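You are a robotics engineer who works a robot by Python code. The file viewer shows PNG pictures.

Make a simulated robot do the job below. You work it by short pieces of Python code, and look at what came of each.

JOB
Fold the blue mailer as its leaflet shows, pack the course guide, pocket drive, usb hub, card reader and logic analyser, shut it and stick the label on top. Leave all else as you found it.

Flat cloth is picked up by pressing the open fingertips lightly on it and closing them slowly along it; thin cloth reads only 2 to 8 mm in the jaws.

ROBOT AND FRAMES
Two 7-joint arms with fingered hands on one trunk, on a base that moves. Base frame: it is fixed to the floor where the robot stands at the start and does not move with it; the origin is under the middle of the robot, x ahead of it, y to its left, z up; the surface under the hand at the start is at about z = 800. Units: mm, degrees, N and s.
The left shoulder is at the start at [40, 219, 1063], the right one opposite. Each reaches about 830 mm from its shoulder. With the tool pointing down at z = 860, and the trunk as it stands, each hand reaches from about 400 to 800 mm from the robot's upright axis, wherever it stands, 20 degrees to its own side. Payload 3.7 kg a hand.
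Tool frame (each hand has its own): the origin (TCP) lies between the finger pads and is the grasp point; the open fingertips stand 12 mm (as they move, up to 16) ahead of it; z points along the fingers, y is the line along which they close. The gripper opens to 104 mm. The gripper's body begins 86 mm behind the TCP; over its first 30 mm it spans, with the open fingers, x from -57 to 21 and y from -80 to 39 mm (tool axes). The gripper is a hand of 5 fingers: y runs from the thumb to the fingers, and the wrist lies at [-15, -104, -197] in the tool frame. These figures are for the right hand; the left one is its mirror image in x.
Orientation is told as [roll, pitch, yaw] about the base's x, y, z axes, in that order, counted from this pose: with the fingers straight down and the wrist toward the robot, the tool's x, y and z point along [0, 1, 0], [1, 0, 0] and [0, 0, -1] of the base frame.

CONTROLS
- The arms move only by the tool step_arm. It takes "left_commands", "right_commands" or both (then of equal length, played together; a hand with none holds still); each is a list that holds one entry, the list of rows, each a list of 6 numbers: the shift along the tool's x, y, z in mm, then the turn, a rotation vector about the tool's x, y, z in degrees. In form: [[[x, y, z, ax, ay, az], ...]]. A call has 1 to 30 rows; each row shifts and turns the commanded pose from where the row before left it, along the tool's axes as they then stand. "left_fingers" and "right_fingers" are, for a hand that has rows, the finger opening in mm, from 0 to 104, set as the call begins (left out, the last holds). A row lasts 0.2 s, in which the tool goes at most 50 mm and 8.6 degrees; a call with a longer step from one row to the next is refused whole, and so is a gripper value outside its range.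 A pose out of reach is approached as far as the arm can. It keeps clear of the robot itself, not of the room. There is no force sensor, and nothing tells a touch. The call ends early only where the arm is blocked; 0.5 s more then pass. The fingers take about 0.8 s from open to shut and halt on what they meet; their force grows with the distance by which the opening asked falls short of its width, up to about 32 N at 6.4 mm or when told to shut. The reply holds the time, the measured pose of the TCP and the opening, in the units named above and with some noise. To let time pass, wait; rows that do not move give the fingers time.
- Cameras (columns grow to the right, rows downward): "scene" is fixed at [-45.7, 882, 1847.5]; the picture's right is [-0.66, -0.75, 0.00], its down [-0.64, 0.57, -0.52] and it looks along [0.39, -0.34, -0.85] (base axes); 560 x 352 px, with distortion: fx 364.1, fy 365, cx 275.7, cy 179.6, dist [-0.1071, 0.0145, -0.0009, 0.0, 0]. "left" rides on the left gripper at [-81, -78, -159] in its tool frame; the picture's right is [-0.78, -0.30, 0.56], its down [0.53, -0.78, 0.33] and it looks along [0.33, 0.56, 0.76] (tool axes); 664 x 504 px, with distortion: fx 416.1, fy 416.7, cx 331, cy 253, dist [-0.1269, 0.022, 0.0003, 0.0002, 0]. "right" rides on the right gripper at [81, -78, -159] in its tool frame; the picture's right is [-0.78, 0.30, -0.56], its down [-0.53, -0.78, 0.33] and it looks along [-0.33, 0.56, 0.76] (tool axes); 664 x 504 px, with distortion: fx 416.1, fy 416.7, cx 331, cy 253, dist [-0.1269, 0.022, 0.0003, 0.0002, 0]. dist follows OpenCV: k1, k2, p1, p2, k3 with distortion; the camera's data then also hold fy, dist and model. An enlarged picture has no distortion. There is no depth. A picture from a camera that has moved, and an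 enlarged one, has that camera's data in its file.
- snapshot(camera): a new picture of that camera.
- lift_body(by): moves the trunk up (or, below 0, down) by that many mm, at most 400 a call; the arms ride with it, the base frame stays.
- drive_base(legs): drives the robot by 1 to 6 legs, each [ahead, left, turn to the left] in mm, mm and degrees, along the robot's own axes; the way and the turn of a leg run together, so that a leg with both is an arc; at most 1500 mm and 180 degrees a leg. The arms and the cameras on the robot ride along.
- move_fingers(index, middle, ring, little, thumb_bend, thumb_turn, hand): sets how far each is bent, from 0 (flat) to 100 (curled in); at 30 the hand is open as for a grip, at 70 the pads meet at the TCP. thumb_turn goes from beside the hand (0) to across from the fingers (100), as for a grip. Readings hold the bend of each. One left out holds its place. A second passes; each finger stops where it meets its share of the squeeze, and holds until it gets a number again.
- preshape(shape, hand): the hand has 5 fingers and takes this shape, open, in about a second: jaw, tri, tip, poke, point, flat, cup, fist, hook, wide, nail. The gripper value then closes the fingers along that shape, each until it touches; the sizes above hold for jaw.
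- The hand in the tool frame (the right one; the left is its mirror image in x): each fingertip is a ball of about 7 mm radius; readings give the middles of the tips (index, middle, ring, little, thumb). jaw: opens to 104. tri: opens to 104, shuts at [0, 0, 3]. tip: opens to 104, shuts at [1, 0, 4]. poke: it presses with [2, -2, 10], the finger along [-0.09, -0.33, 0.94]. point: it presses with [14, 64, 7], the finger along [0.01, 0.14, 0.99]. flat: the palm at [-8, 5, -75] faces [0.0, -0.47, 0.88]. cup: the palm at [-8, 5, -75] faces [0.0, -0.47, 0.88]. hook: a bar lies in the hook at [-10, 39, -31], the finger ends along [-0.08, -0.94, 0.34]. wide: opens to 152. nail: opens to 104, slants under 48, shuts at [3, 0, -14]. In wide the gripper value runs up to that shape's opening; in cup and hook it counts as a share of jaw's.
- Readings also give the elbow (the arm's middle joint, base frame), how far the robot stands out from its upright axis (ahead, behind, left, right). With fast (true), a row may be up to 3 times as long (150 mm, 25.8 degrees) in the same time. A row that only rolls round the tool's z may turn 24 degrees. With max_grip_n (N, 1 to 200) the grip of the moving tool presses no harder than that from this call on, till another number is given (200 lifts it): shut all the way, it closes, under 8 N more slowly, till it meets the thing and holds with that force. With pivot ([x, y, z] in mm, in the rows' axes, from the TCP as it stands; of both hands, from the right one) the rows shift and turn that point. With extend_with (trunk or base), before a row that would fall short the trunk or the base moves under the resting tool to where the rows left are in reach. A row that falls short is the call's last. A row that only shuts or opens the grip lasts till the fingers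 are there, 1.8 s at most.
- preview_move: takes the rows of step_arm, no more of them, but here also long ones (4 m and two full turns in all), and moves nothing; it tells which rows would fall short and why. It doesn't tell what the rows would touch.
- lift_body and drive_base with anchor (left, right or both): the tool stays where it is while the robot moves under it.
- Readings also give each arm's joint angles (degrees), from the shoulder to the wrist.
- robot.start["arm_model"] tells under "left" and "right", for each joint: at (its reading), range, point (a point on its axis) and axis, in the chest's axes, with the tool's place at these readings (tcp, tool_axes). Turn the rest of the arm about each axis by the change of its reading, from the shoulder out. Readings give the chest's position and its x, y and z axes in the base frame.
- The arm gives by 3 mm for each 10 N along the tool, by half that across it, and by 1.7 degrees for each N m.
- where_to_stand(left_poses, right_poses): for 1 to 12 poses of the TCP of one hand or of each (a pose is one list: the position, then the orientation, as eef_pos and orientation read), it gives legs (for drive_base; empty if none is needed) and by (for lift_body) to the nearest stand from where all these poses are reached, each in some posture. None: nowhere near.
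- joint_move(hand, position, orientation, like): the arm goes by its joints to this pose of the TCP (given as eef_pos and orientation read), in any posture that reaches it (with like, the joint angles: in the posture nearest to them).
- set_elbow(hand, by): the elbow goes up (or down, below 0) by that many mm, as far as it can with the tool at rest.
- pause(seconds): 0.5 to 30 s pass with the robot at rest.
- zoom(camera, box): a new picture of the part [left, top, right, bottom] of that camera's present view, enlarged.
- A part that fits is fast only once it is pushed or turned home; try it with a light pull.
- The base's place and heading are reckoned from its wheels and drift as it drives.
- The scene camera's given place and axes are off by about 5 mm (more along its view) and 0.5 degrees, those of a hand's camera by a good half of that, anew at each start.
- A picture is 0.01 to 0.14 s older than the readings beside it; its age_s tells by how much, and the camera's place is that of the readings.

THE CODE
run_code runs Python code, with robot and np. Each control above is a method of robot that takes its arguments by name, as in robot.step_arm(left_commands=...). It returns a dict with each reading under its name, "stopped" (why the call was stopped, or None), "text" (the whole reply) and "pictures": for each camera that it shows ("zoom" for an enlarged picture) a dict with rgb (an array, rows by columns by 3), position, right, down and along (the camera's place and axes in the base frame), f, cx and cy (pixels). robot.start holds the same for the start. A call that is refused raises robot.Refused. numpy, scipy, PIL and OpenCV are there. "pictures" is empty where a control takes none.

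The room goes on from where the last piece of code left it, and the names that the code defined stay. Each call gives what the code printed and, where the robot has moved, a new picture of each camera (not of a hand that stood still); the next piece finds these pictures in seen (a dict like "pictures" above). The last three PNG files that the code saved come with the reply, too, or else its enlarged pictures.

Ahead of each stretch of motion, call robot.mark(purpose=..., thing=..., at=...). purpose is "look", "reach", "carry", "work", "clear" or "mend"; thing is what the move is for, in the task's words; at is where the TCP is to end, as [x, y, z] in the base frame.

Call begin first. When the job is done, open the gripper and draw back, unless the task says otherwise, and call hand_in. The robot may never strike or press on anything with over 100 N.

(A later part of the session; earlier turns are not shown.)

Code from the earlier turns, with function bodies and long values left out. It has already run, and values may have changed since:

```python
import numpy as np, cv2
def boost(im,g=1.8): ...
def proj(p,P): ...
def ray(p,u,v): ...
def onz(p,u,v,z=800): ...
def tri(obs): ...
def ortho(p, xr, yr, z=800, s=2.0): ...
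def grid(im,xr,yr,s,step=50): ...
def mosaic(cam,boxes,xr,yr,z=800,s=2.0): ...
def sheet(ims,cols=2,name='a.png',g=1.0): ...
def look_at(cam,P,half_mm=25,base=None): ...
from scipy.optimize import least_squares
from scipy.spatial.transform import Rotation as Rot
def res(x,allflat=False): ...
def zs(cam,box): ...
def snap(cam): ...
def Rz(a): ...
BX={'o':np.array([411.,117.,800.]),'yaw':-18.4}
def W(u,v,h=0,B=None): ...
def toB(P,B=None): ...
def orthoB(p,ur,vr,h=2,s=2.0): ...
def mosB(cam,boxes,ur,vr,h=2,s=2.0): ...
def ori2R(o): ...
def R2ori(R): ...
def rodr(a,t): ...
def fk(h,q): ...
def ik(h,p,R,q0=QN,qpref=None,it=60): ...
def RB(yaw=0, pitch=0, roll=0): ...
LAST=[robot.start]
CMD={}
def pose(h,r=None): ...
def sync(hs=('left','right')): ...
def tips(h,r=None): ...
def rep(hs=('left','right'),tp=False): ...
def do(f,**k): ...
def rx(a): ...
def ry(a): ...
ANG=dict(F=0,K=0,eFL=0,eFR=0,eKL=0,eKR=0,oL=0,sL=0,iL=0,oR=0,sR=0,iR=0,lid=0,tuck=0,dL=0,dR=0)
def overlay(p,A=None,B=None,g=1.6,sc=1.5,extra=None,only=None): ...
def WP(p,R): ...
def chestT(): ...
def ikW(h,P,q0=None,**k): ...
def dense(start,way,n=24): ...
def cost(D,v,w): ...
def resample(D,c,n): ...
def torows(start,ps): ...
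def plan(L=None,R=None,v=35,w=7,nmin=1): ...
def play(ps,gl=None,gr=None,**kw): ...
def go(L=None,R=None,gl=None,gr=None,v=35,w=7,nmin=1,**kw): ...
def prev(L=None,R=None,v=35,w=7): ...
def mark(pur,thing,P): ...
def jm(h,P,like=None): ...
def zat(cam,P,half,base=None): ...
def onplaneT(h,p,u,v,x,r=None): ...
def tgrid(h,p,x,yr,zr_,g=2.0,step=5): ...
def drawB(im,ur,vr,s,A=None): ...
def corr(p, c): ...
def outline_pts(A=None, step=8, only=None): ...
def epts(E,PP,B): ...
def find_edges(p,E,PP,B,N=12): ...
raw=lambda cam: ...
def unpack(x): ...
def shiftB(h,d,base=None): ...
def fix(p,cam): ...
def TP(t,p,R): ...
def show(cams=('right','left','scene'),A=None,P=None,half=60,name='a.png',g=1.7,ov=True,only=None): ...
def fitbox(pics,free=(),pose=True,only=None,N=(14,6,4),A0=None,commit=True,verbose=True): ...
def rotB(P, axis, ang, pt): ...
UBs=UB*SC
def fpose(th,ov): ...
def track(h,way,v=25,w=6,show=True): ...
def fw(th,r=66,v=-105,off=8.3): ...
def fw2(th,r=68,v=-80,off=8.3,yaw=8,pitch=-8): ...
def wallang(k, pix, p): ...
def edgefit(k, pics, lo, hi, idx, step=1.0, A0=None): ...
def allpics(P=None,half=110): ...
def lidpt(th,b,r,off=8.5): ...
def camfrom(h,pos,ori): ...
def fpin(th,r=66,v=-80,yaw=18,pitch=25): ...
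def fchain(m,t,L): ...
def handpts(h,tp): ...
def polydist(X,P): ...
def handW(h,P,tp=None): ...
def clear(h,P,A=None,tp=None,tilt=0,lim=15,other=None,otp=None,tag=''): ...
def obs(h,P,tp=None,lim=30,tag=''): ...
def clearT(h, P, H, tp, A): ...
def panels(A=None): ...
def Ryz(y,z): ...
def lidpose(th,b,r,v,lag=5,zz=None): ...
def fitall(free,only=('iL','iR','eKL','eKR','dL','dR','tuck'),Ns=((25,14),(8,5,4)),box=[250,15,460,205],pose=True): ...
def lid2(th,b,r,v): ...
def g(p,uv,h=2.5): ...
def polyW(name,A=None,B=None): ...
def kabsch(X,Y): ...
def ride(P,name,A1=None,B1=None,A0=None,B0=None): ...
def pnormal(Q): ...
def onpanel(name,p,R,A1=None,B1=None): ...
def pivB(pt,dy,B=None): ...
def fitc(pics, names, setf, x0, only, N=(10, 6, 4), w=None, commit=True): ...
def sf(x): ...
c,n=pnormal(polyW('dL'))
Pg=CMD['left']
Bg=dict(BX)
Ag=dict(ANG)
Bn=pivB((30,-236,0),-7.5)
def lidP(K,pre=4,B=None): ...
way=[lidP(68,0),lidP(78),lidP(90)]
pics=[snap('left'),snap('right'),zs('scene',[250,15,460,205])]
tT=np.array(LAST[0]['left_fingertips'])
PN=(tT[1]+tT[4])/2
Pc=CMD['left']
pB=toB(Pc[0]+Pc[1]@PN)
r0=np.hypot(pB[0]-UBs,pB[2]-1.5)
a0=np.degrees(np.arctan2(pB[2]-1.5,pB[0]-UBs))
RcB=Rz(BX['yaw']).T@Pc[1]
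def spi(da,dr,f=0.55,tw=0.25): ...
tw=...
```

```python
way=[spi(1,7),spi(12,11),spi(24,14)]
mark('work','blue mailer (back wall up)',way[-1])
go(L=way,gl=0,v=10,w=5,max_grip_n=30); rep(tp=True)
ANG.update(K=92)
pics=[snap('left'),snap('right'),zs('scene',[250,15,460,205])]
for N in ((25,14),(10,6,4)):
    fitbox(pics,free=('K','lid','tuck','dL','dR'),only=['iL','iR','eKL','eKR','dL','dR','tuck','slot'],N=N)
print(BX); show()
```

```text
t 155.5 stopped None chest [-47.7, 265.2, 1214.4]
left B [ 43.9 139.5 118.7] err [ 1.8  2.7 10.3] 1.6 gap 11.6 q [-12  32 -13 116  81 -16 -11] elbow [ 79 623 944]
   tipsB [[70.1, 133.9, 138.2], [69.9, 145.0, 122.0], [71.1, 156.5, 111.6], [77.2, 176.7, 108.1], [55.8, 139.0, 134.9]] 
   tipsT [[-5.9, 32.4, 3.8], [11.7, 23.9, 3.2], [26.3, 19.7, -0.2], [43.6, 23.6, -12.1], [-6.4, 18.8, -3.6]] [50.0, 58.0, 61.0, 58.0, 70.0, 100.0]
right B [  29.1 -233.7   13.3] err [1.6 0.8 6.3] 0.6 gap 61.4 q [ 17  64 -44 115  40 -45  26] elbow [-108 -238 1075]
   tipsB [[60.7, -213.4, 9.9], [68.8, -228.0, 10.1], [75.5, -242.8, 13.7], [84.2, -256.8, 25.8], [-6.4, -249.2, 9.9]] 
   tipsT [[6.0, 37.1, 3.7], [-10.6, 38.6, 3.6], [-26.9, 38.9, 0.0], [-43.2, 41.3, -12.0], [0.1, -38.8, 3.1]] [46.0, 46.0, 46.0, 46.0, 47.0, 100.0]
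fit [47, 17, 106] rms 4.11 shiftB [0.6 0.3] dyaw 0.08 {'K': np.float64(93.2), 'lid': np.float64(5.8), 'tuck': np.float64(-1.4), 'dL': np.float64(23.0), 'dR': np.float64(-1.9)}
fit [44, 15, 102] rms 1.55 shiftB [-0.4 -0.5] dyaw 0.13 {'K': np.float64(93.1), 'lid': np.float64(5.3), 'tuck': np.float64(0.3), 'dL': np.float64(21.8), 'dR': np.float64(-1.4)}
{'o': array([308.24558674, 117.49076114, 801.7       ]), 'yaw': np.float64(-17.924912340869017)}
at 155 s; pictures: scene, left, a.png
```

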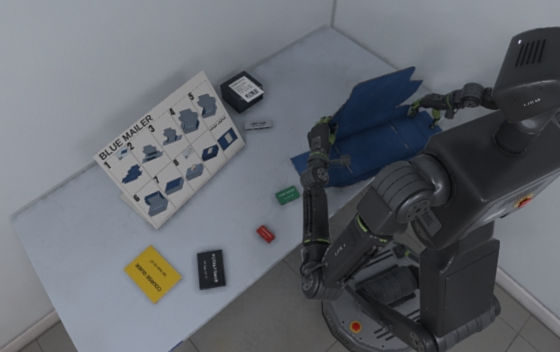

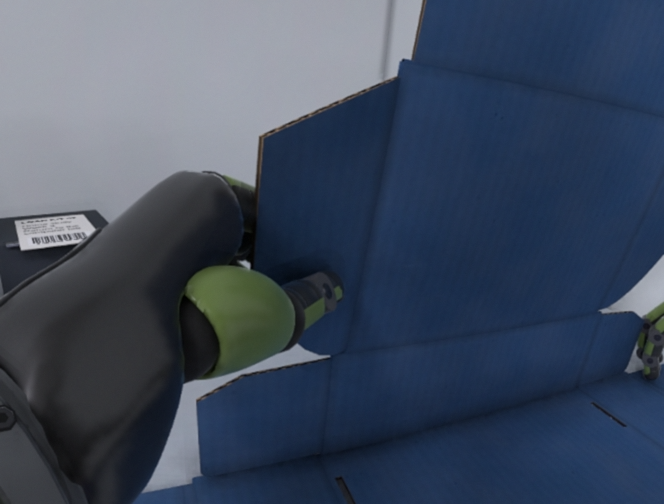

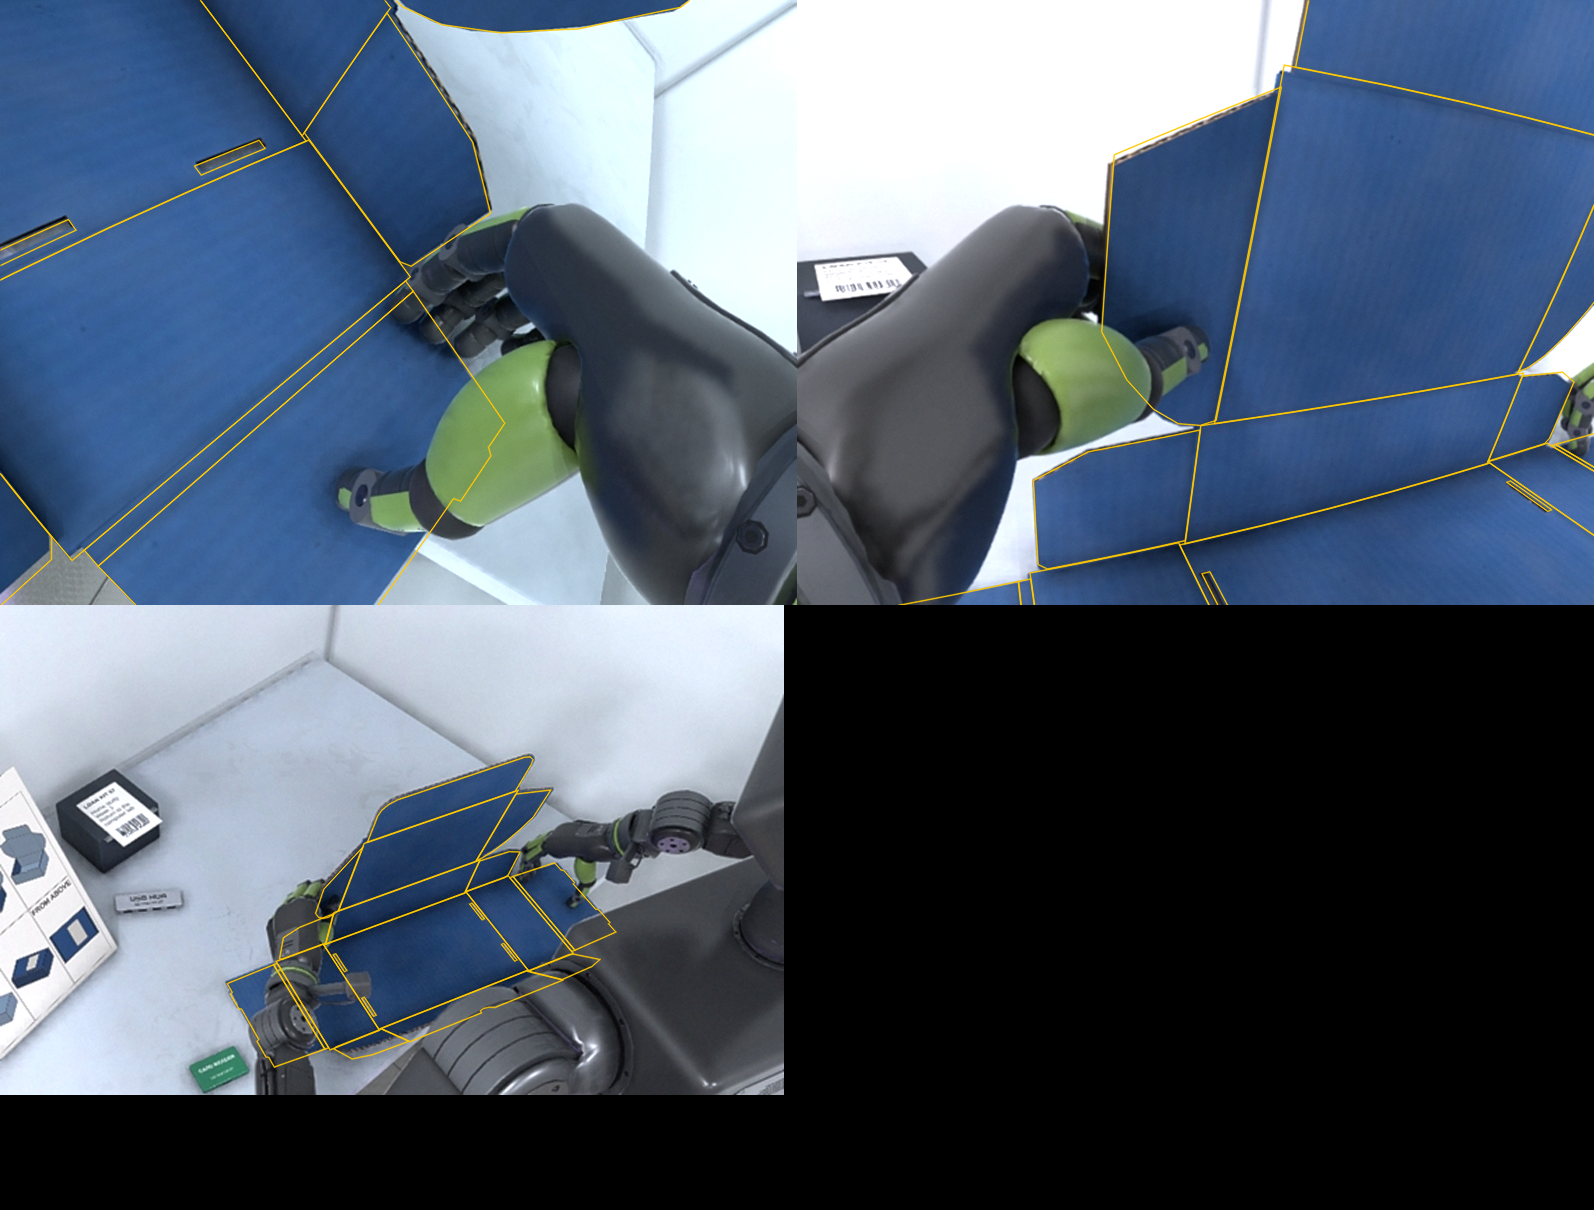

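```python
way=[spi(34,12),spi(46,12)]
R1=shiftB('right',(0,-6,25)); R2=shiftB('right',(-10,-32,55))
track('right',[R1,R2])
mark('work','blue mailer (crease the back wall)',way[-1])
go(L=way,R=[R1,R2],v=12,w=5); rep(tp=True)
ANG.update(K=113)
pics=[snap('left'),snap('right'),zs('scene',[250,15,460,205])]
for N in ((25,14),(10,6,4)):
    fitbox(pics,free=('K','lid','tuck','dL','dR'),only=['iL','iR','eKL','eKR','dL','dR','tuck','slot'],N=N)
print(BX); show()
```

```text
right max err 0.0 end q [19, 74, -42, 120, 51, -44, 24] elbow [-132.0, -258.0, 1126.0] min y elbow/wrist -258 -166 min z elbow 1083
t 157.9 stopped None chest [-47.9, 263.1, 1214.8]
left B [  0.8 136.3  96.9] err [-1.4 -0.1  7. ] 1.5 gap 11.7 q [-25  16  -4 117 108 -24 -62] elbow [-18 576 930]
   tipsB [[22.7, 129.0, 121.5], [25.4, 139.1, 105.8], [28.0, 155.2, 95.5], [33.7, 175.2, 95.9], [9.3, 137.1, 113.3]] 
   tipsT [[-7.0, 32.8, 4.2], [9.6, 23.9, 5.7], [27.3, 18.9, 0.0], [43.6, 23.6, -12.1], [-3.9, 17.6, -4.3]] [51.0, 56.0, 61.0, 58.0, 70.0, 100.0]
right B [  19.9 -266.4   61.9] err [ 3.5  0.1 -0.1] 0.2 gap 61.3 q [ 18  74 -42 120  51 -44  24] elbow [-130 -257 1124]
   tipsB [[51.5, -246.0, 58.3], [59.0, -260.7, 57.9], [66.3, -275.5, 62.0], [75.0, -289.5, 74.0], [-15.3, -281.9, 59.0]] 
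   tipsT [[6.0, 37.1, 3.7], [-10.5, 38.1, 4.1], [-26.9, 38.9, 0.0], [-43.2, 41.3, -12.0], [-0.1, -38.5, 2.8]] [46.0, 46.0, 46.0, 46.0, 46.0, 100.0]
fit [43, 42, 83] rms 4.03 shiftB [ 5.2 -4.9] dyaw 0.48 {'K': np.float64(118.3), 'lid': np.float64(1.9), 'tuck': np.float64(-3.0), 'dL': np.float64(19.7), 'dR': np.float64(-2.3)}
fit [47, 39, 66] rms 1.5 shiftB [ 0.2 -0.1] dyaw -0.08 {'K': np.float64(119.7), 'lid': np.float64(-0.1), 'tuck': np.float64(-2.4), 'dL': np.float64(19.7), 'dR': np.float64(-3.0)}
{'o': array([311.83725608, 111.14604861, 801.7       ]), 'yaw': np.float64(-17.518865569341422)}
at 158 s; pictures: scene, right, left, a.png
```

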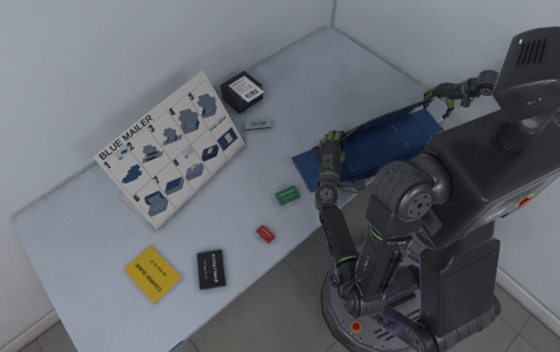

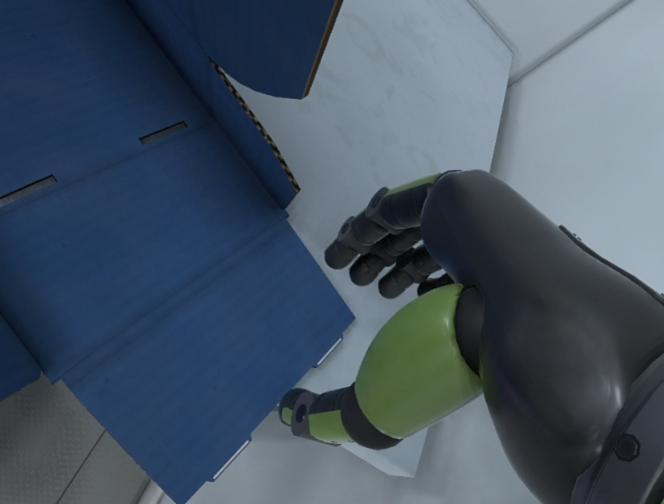

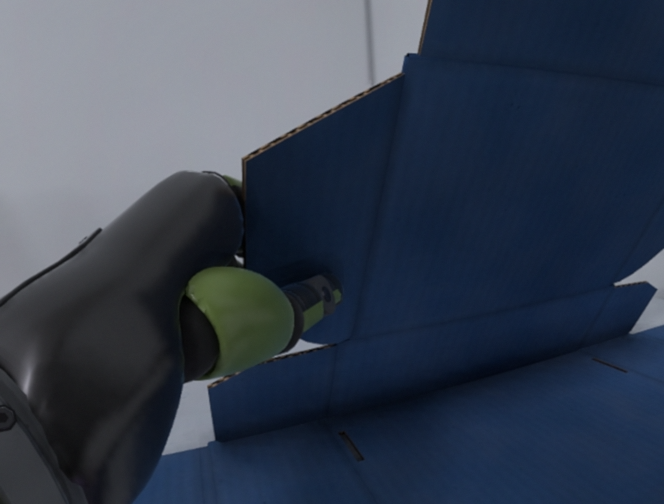

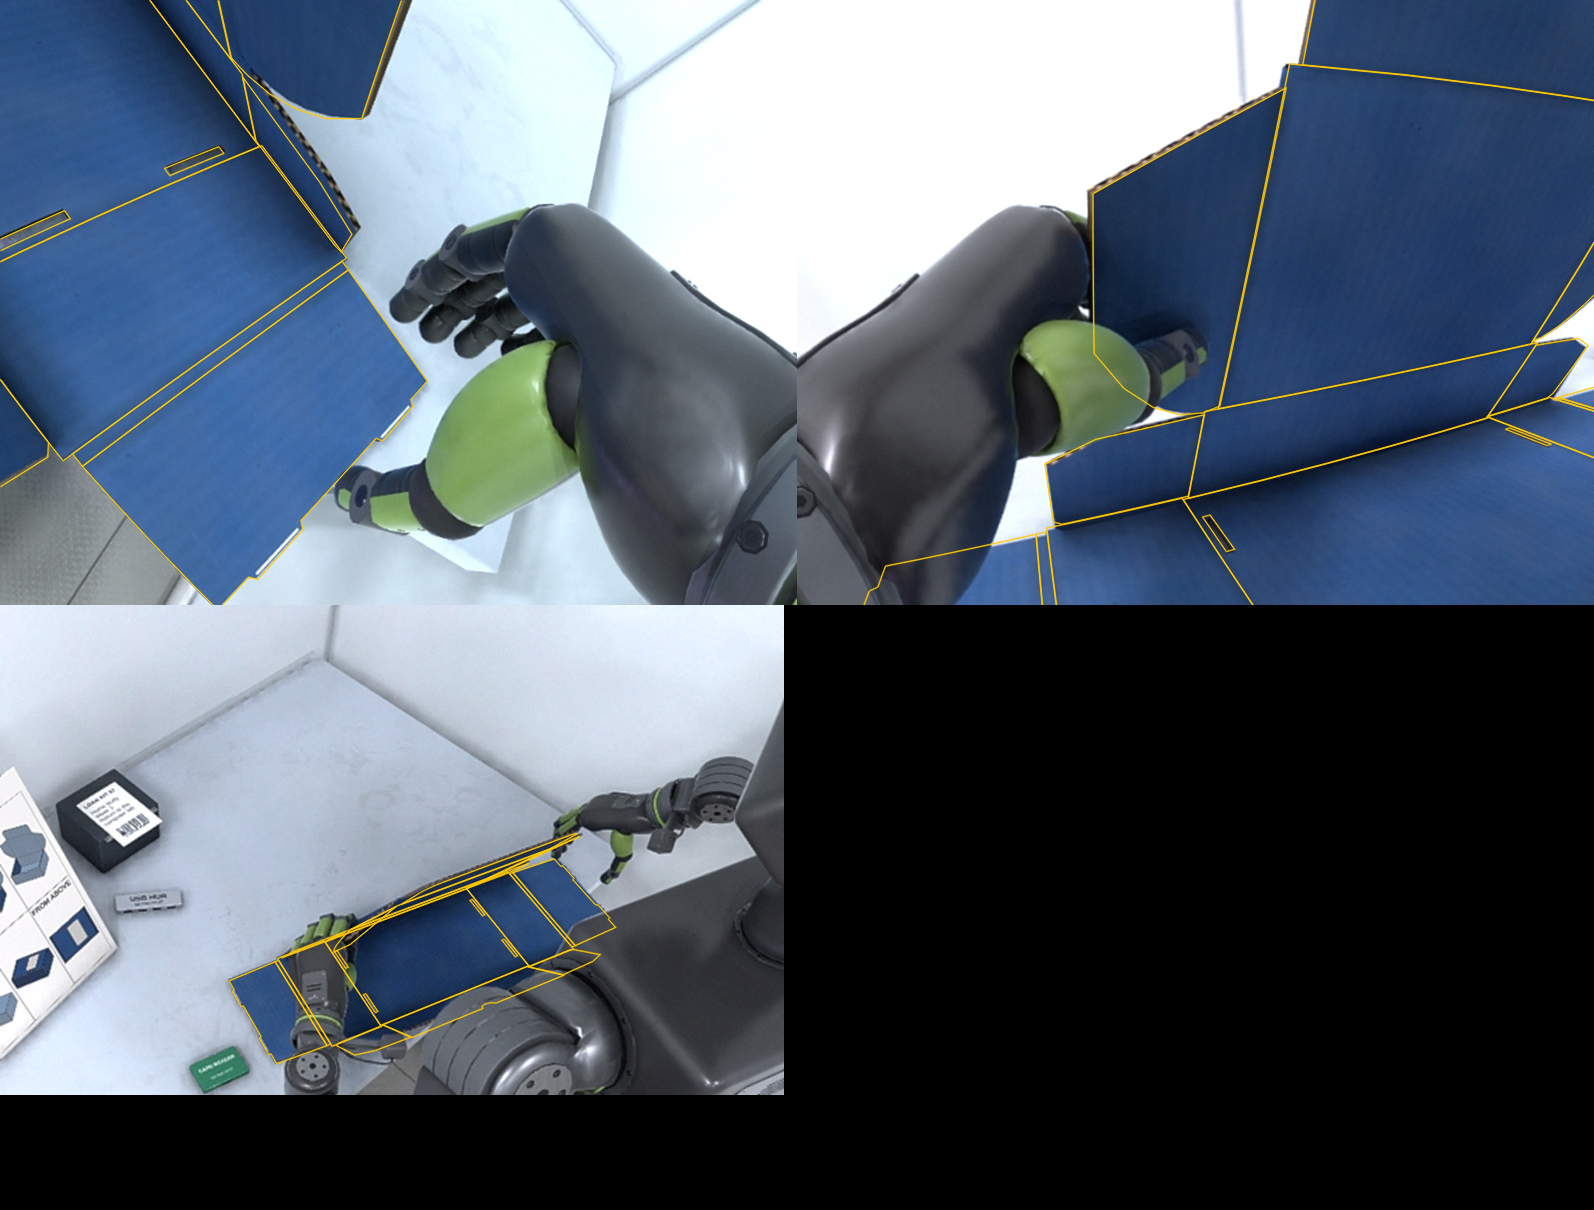

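```python
print([j['range'] for j in robot.start['arm_model']['left']['joints']] if 'joints' in robot.start['arm_model']['left'] else robot.start['arm_model']['left'].keys())
tT=np.array(LAST[0]['left_fingertips']); PN=(tT[1]+tT[4])/2
Pc=CMD['left']; pB=toB(Pc[0]+Pc[1]@PN); r0=np.hypot(pB[0]-UBs,pB[2]-1.5); a0=np.degrees(np.arctan2(pB[2]-1.5,pB[0]-UBs)); RcB=Rz(BX['yaw']).T@Pc[1]
print(PN,pB,r0,a0,RcB.round(2)); print('y vs normal', np.degrees(np.arccos(RcB[:,1]@[np.sin(np.radians(119)),0,-np.cos(np.radians(119))])))
for f,tw in ((0.5,0.5),(0.35,0.3)):
  way=[]
  for da,dr in ((10,-1),(20,-2),(30,-3),(36,-3)):
    P=spi(da,dr,f,tw); way.append(P); R_=Rz(BX['yaw']).T@P[1]; k=np.radians(119+da)
    print(R_[:,2].round(2),round(np.degrees(np.arccos(R_[:,1]@[np.sin(k),0,-np.cos(k)]))),end=' '); clear('left',P,{'K':119+da},tag=da,lim=20); obs('left',P)
  track('left',way); prev(L=way)
```

```text
dict_keys(['at', 'range', 'point', 'axis', 'slides', 'tcp', 'tool_axes'])
[ 2.85 20.75  0.7 ] [ 14.61333908 143.10497518 102.24089857] 120.94721097024586 123.59880361958513 [[ 0.49  0.73  0.48]
 [ 0.69  0.01 -0.72]
 [-0.54  0.68 -0.49]]
y vs normal 14.19048679136035
[ 0.56 -0.66 -0.49] 9 10 left [-18, 141, 76] lid:indextip 10; dL:thumbtip -4
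    q [-29, 4, 3, 115, 107, -32, -76] e 0 elb [-65, 522, 930] 
[ 0.65 -0.59 -0.47] 4 20 left [-32, 141, 59] eFL:thenar 10; lid:indextip 10; dL:thumbtip -4; table:wrist 12
    q [-32, -3, 6, 112, 115, -37, -94] e 0 elb [-91, 491, 937] 
[ 0.73 -0.52 -0.44] 1 30 left [-42, 141, 40] eFL:thenar -17; lid:indextip 10; dL:thumbtip -5; oL:thumb 18; table:wrist -17
    q [-34, -9, 8, 107, 122, -43, -111] e 0 elb [-106, 460, 943] 
[ 0.77 -0.48 -0.42] 4 36 left [-46, 141, 28] eFL:thumb -8; lid:indextip 10; dL:thumbtip -5; oL:thumb 7; table:wrist -37
    q [-33, -13, 10, 103, 125, -48, -120] e 0 elb [-108, 442, 945] 
left max err 0.0 end q [-33, -13, 10, 103, 125, -48, -120] elbow [-108.0, 442.0, 945.0] min y elbow/wrist 442 419 min z elbow 929
PREVIEW 4 every row is in reach
left fingertips at the last pose, as now bent (base frame): [[323.0, 247.0, 856.0], [331.0, 259.0, 844.0], [337.0, 275.0, 838.0], [343.0, 294.0, 843.0], [314.0, 256.0, 846.0]]
[ 0.53 -0.69 -0.49] 8 10 left [-19, 141, 76] lid:indextip 10; dL:thumbtip -4
    q [-29, 5, 3, 115, 106, -33, -72] e 0 elb [-60, 527, 929] 
[ 0.59 -0.65 -0.48] 1 20 left [-33, 141, 60] eFL:thenar 13; lid:indextip 10; dL:thumbtip -5; table:wrist 16
    q [-31, 0, 5, 112, 112, -37, -86] e 0 elb [-82, 504, 934] 
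[ 0.64 -0.61 -0.46] 5 30 left [-44, 141, 41] eFL:thenar -12; lid:indextip 10; dL:thumbtip -6; table:wrist -9
    q [-33, -5, 8, 108, 118, -43, -99] e 0 elb [-96, 482, 939] 
[ 0.68 -0.58 -0.45] 9 36 left [-48, 141, 29] eFL:thenar -10; lid:indextip 10; dL:thumbtip -6; oL:thumb 11; table:wrist -26
    q [-33, -8, 9, 105, 121, -46, -106] e 0 elb [-99, 469, 940] 
left max err 0.0 end q [-33, -8, 9, 105, 120, -46, -106] elbow [-100.0, 468.0, 940.0] min y elbow/wrist 468 435 min z elbow 930
PREVIEW 3 every row is in reach
left fingertips at the last pose, as now bent (base frame): [[323.0, 247.0, 856.0], [331.0, 258.0, 843.0], [338.0, 273.0, 836.0], [347.0, 292.0, 840.0], [314.0, 257.0, 847.0]]
at 158 s; pictures: scene
```

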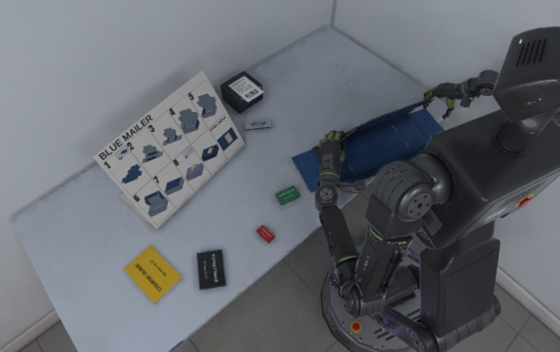

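```python
print(robot.start['arm_model']['left']['range'])
print('F',edgefit('F',[snap('right'),zs('scene',[290,130,420,210])],25,75,{'F':[1,7]}))
for f,tw in ((0.0,0.3),(-0.25,0.2)):
  way=[]
  for da,dr in ((10,-1),(20,-2),(28,-3),(34,-3)):
    P=spi(da,dr,f,tw); way.append(P); R_=Rz(BX['yaw']).T@P[1]; k=np.radians(119+da)
    print(R_[:,2].round(2),round(np.degrees(np.arccos(R_[:,1]@[np.sin(k),0,-np.cos(k)]))),end=' '); clear('left',P,{'K':119+da,'F':45},tag=da,lim=25); obs('left',P)
  track('left',way)
print({k:v for k,v in LAST[0].items() if 'stands' in k or 'out' in k or 'base' in k})
```

```text
[[-66.0, 170.0], [-23.0, 147.0], [-147.0, 147.0], [2.0, 144.0], [-164.0, 164.0], [-115.0, 115.0], [-172.0, 172.0]]
F per camera [(25.0, 0.0), (46.0, 0.0)]
F 46.0
[ 0.5  -0.69 -0.52] 4 10 left [-19, 141, 77] eKL:littletip 23; lid:indextip 10; dL:thumbtip -5
    q [-29, 9, 0, 117, 101, -28, -63] e 0 elb [-53, 548, 932] 
[ 0.53 -0.65 -0.55] 6 20 left [-34, 141, 62] eFL:thenar 16; lid:indextip 10; dL:thumbtip -6
    q [-32, 7, 0, 117, 103, -27, -70] e 0 elb [-73, 543, 939] 
[ 0.55 -0.62 -0.57] 14 28 left [-44, 141, 48] eFL:thenar -1; lid:indextip 10; dL:thumbtip -7
    q [-35, 5, 1, 116, 105, -27, -76] e 0 elb [-88, 534, 944] 
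[ 0.56 -0.59 -0.58] 20 34 left [-50, 141, 36] eFL:thenar -13; lid:indextip 10; dL:thumbtip -8; table:wrist 21
    q [-36, 3, 1, 115, 107, -27, -81] e 0 elb [-96, 526, 947] 
left max err 0.0 end q [-36, 3, 1, 115, 106, -28, -80] elbow [-97.0, 525.0, 947.0] min y elbow/wrist 525 436 min z elbow 935
[ 0.47 -0.7  -0.53] 2 10 left [-20, 141, 78] eKL:littletip 23; lid:indextip 10; dL:thumbtip -5
    q [-29, 13, -1, 118, 98, -26, -56] e 0 elb [-44, 564, 935] 
[ 0.46 -0.68 -0.57] 11 20 left [-35, 141, 64] eFL:thenar 21; lid:indextip 10; dL:thumbtip -7
    q [-32, 15, -4, 119, 97, -21, -55] e 0 elb [-53, 579, 944] 
[ 0.45 -0.65 -0.6 ] 21 28 left [-46, 141, 50] eFL:thenar 6; lid:indextip 10; dL:thumbtip -8
    q [-33, 17, -6, 119, 96, -17, -54] e 0 elb [-55, 593, 952] 
[ 0.45 -0.64 -0.63] 28 34 left [-51, 141, 39] eFL:thenar -4; lid:indextip 10; dL:thumbtip -8
    q [-34, 20, -9, 119, 95, -13, -53] e 0 elb [-51, 604, 956] 
left max err 0.0 end q [-34, 18, -7, 119, 93, -15, -52] elbow [-58.0, 595.0, 954.0] min y elbow/wrist 580 441 min z elbow 939
{"left joints allow a turn about the tool's z of": [320.0, -10.0], "right joints allow a turn about the tool's z of": [80.0, -200.0], 'stands out': [476.0, 307.0, 367.0, 596.0]}
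at 158 s; pictures: 651_zoom.png
```

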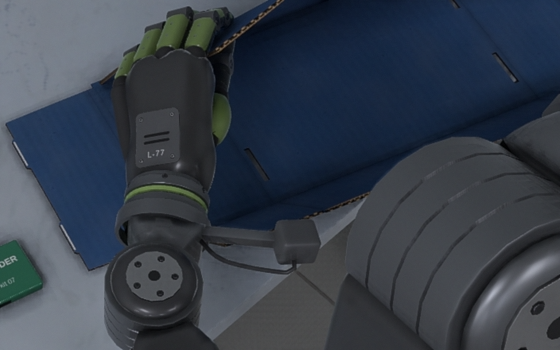

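```python
way=[spi(da,dr,-0.25,0.2) for da,dr in ((10,-1),(20,-3),(28,-4))]
mark('work','blue mailer (crease the back wall)',way[-1])
go(L=way,v=12,w=5); rep(('left',),tp=True)
ANG.update(K=146,F=50)
pics=[snap('left'),snap('right'),zs('scene',[250,15,460,205])]
for N in ((25,14),(10,6,4)):
    fitbox(pics,free=('K','lid','tuck','dL','dR'),only=['iL','iR','eKR','dL','dR','tuck','slotRK','slotRF'],N=N)
print(BX); show()
```

```text
t 159.4 stopped None chest [-47.1, 263.6, 1214.6]
left B [-41.3 138.6  61.7] err [ 5.2 -2.5 11.1] 2.9 gap 13.1 q [-33  17  -7 120 102 -16 -61] elbow [-54 596 949]
   tipsB [[-19.2, 131.3, 81.9], [-12.4, 142.6, 72.8], [-9.1, 160.7, 62.8], [-11.5, 180.0, 60.7], [-31.6, 140.3, 71.5]] 
   tipsT [[-7.2, 29.7, 3.9], [8.7, 29.5, 5.0], [28.9, 26.2, 0.5], [43.6, 23.6, -12.1], [0.0, 13.7, -2.1]] [52.0, 53.0, 56.0, 58.0, 70.0, 100.0]
fit [10, 26, 83] rms 4.47 shiftB [ 2.8 -1.3] dyaw -0.24 {'K': np.float64(147.4), 'lid': np.float64(-3.3), 'tuck': np.float64(-15.1), 'dL': np.float64(74.4), 'dR': np.float64(-11.6)}
fit [9, 33, 63] rms 1.65 shiftB [ 0.1 -0.1] dyaw -0.02 {'K': np.float64(128.7), 'lid': np.float64(22.3), 'tuck': np.float64(-15.3), 'dL': np.float64(71.3), 'dR': np.float64(-1.7)}
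{'o': array([314.13405134, 108.89963215, 801.7       ]), 'yaw': np.float64(-17.774024586106385)}
at 161 s; pictures: scene, left, a.png
```

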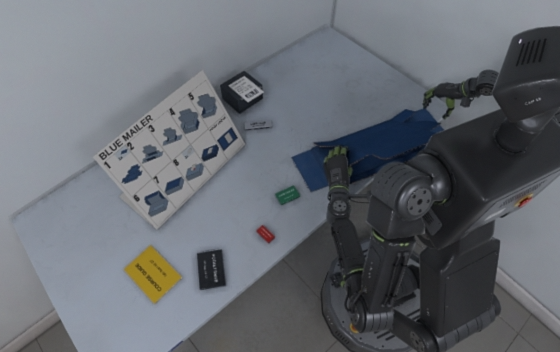

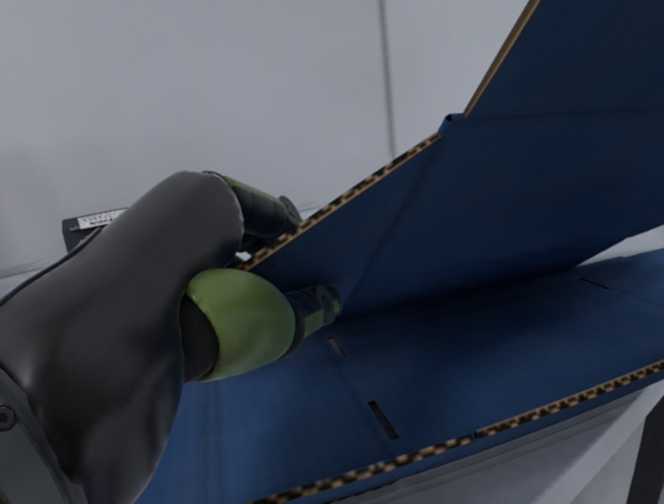

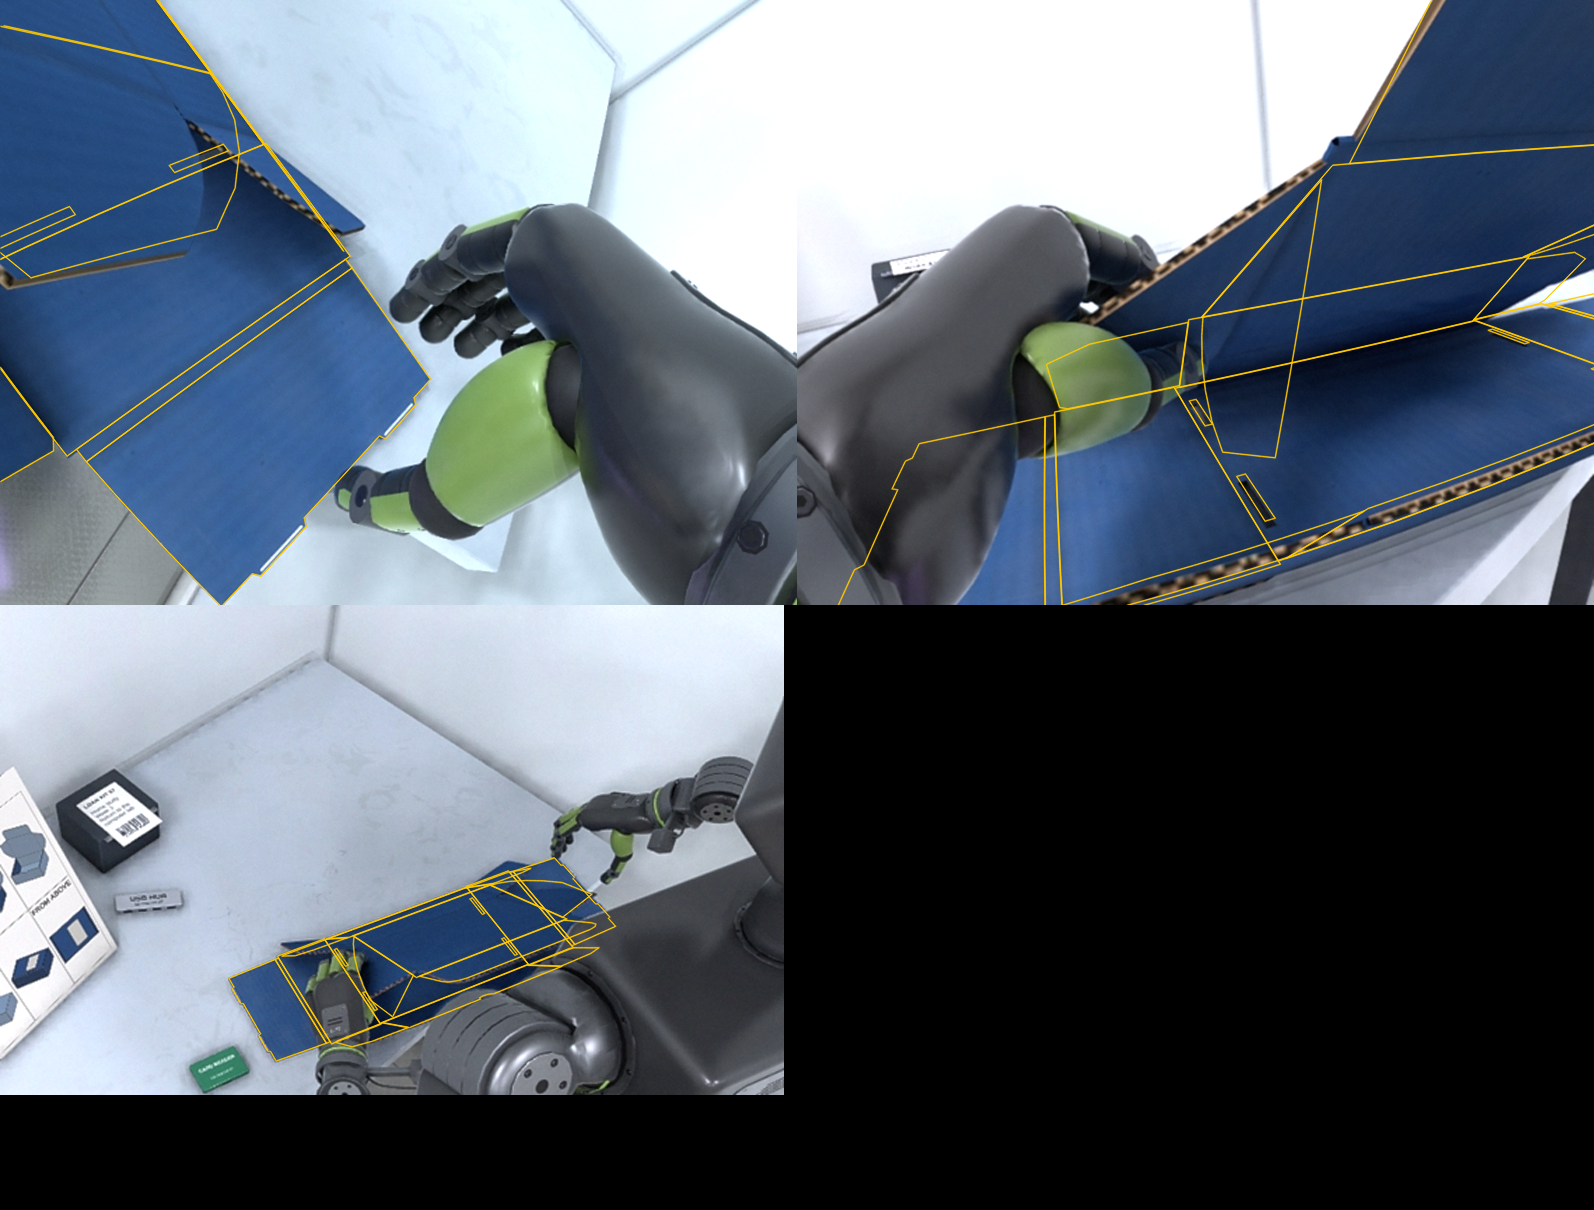

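```python
ANG.update(K=143,lid=0,tuck=0,dL=15,dR=0,eKR=-20,eKL=-20)
for N in ((25,14),(10,6,4)):
    fitbox(pics,free=('K','lid','tuck','dL','dR','eKR','eKL'),only=['iL','iR','eKR','eKL','dL','dR','tuck','slotRK','slotRF'],N=N)
pr=zs('right',[100,40,380,260]); ps=zs('scene',[290,90,450,190])
sheet([overlay(pr,g=2.2,sc=1.3,only=['none']),overlay(pr,g=2.2,sc=1.3),overlay(ps,g=2.6,sc=1.5,only=['none']),overlay(ps,g=2.6,sc=1.5)],2,'a.png')
```

```text
fit [18, 31, 94] rms 4.15 shiftB [-0.7 -0.5] dyaw 0.19 {'K': np.float64(138.7), 'lid': np.float64(5.7), 'tuck': np.float64(-7.0), 'dL': np.float64(20.1), 'dR': np.float64(-2.8), 'eKR': np.float64(-8.0), 'eKL': np.float64(-9.3)}
fit [15, 31, 61] rms 1.18 shiftB [0.5 0.2] dyaw -0.13 {'K': np.float64(139.7), 'lid': np.float64(4.2), 'tuck': np.float64(-6.1), 'dL': np.float64(20.4), 'dR': np.float64(-2.8), 'eKR': np.float64(-8.2), 'eKL': np.float64(-9.6)}
at 161 s; pictures: a.png
```

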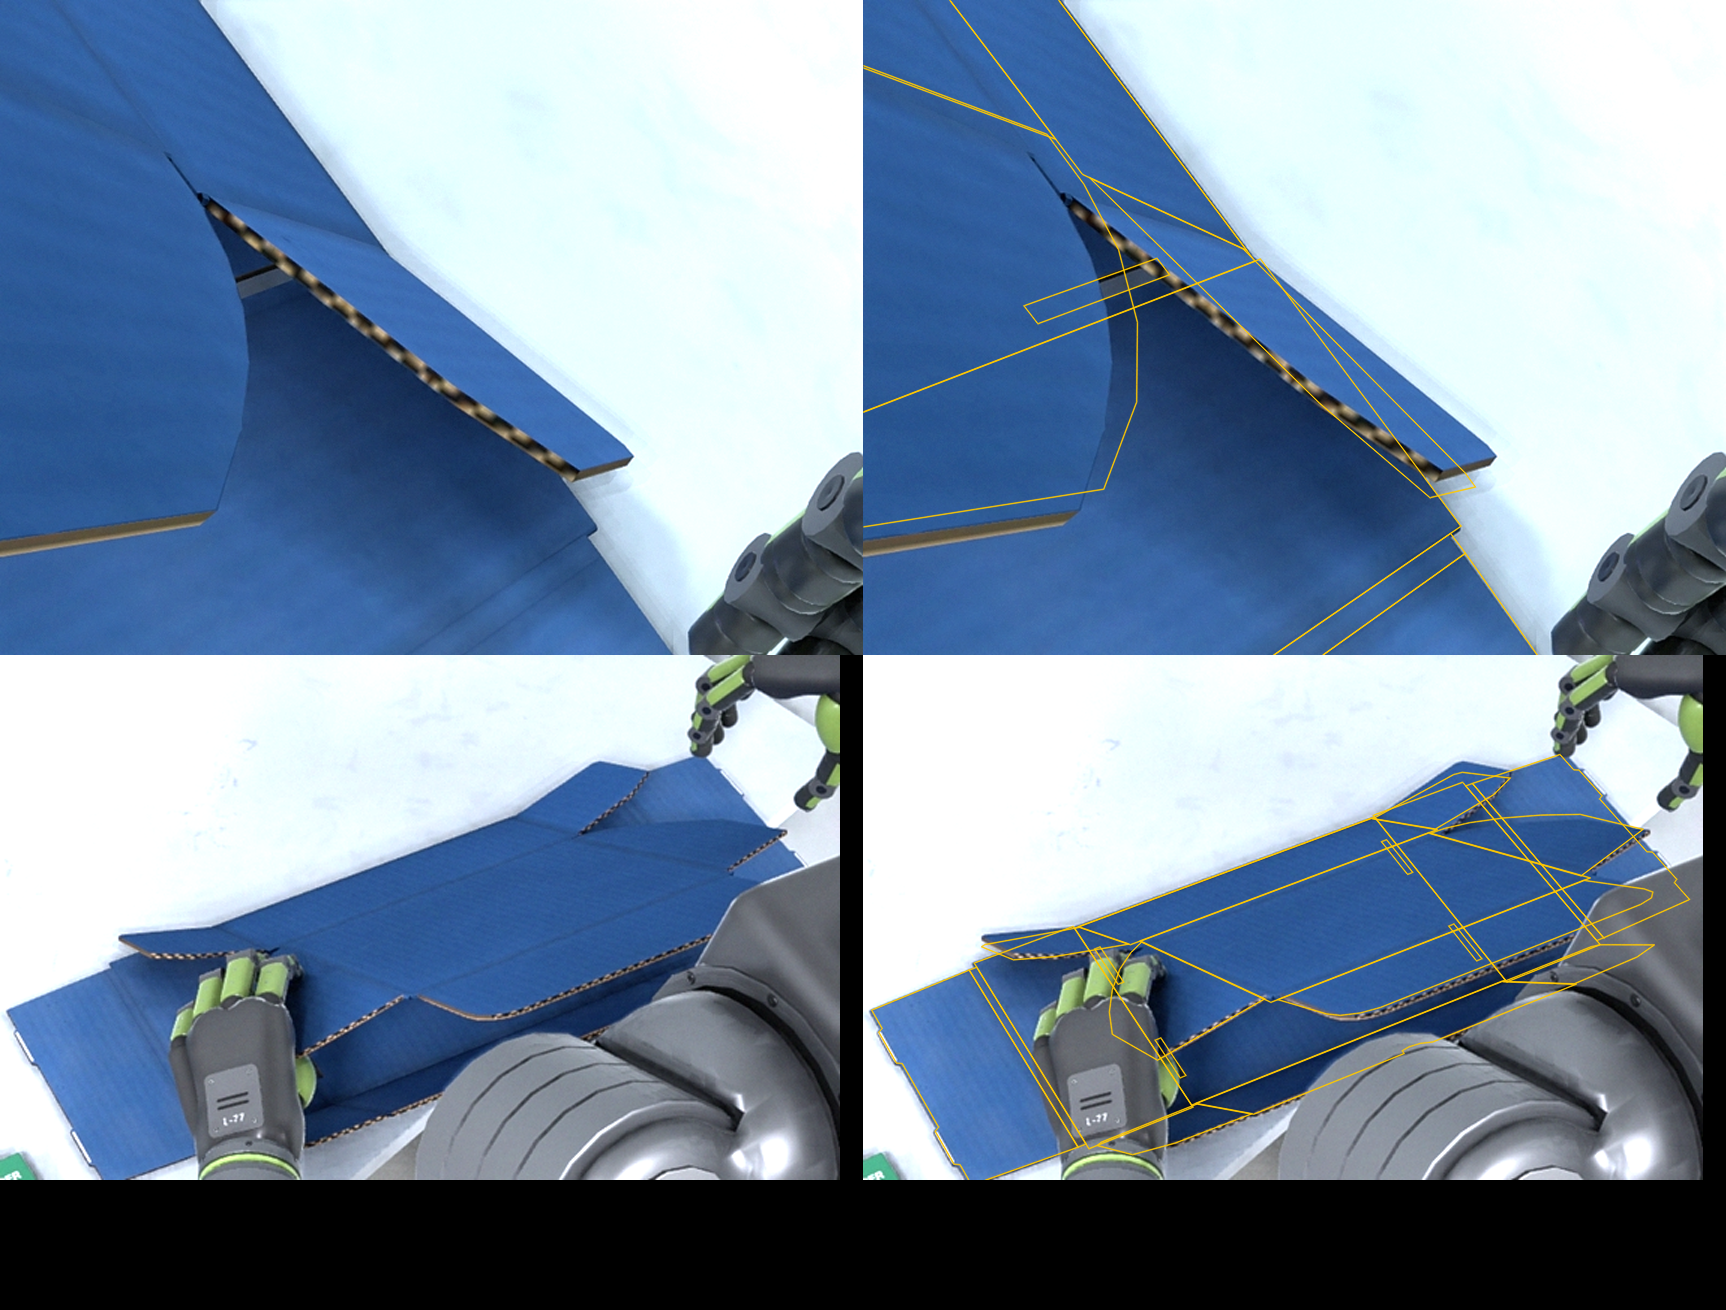

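```python
BX.update({'o':np.array([312.,110.5,801.7]),'yaw':-17.6})
way=[spi(14,-4,-0.25,0.2),spi(0,-6),spi(-14,-7,0.6,0.2),spi(-29,-8,0.6,0.2)]
mark('work','blue mailer (back wall upright)',way[-1])
go(L=way,v=16,w=6); rep(('left',))
Pq=CMD['left']
out=[(Pq[0]+Pq[1]@np.array([0,14,-8]),Pq[1]),(Pq[0]+Pq[1]@np.array([0,22,-25]),Pq[1])]
mark('clear','blue mailer',out[-1])
go(L=out,gl=84,v=7,w=6,max_grip_n=200); rep(('left',),tp=True)
ANG.update(K=85,lid=0,tuck=0,dL=10,dR=0,eKR=0,eKL=0)
pics=[snap('left'),snap('right'),zs('scene',[250,15,460,205])]
for N in ((30,16),(10,6,4)):
    fitbox(pics,free=('K','lid','tuck','dL','dR','eKR','eKL'),only=['iL','iR','eKR','eKL','dL','dR','tuck','slot'],N=N)
print(BX); show()
```

```text
t 163.7 stopped None chest [-45.0, 263.5, 1213.7]
left B [ 52.4 142.  121.8] err [ 1.   0.4 -1.6] 0.4 gap 11.0 q [ -8  29 -10 118  65 -28   8] elbow [ 85 608 934]
t 165.2 stopped None chest [-44.8, 263.6, 1213.8]
left B [ 65.9 161.2 144.8] err [ 1.7 -0.5 -1.8] 0.1 gap 90.5 q [ -6  32  -8 118  68 -30  11] elbow [108 615 942]
   tipsB [[117.4, 156.6, 173.1], [115.6, 165.5, 156.8], [120.5, 179.4, 146.3], [121.1, 199.6, 144.4], [21.9, 157.7, 121.1]] 
   tipsT [[-5.7, 58.6, 2.4], [10.8, 50.0, 3.8], [28.4, 50.0, -0.1], [42.4, 50.0, -14.9], [0.0, -50.0, 3.5]] [30.0, 37.0, 38.0, 38.0, 37.0, 98.0]
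fit [82, 31, 115] rms 2.48 shiftB [ 7.3 -3.1] dyaw 7.6 {'K': np.float64(83.1), 'lid': np.float64(1.4), 'tuck': np.float64(-2.4), 'dL': np.float64(10.1), 'dR': np.float64(-0.0), 'eKR': np.float64(-1.0), 'eKL': np.float64(0.4)}
fit [91, 33, 117] rms 2.01 shiftB [0.7 0. ] dyaw 0.01 {'K': np.float64(84.6), 'lid': np.float64(-0.6), 'tuck': np.float64(-2.5), 'dL': np.float64(9.7), 'dR': np.float64(-0.7), 'eKR': np.float64(-1.3), 'eKL': np.float64(-0.3)}
{'o': array([318.67762522, 105.27080853, 801.7       ]), 'yaw': np.float64(-9.992974441938626)}
at 169 s; pictures: scene, left, a.png
```

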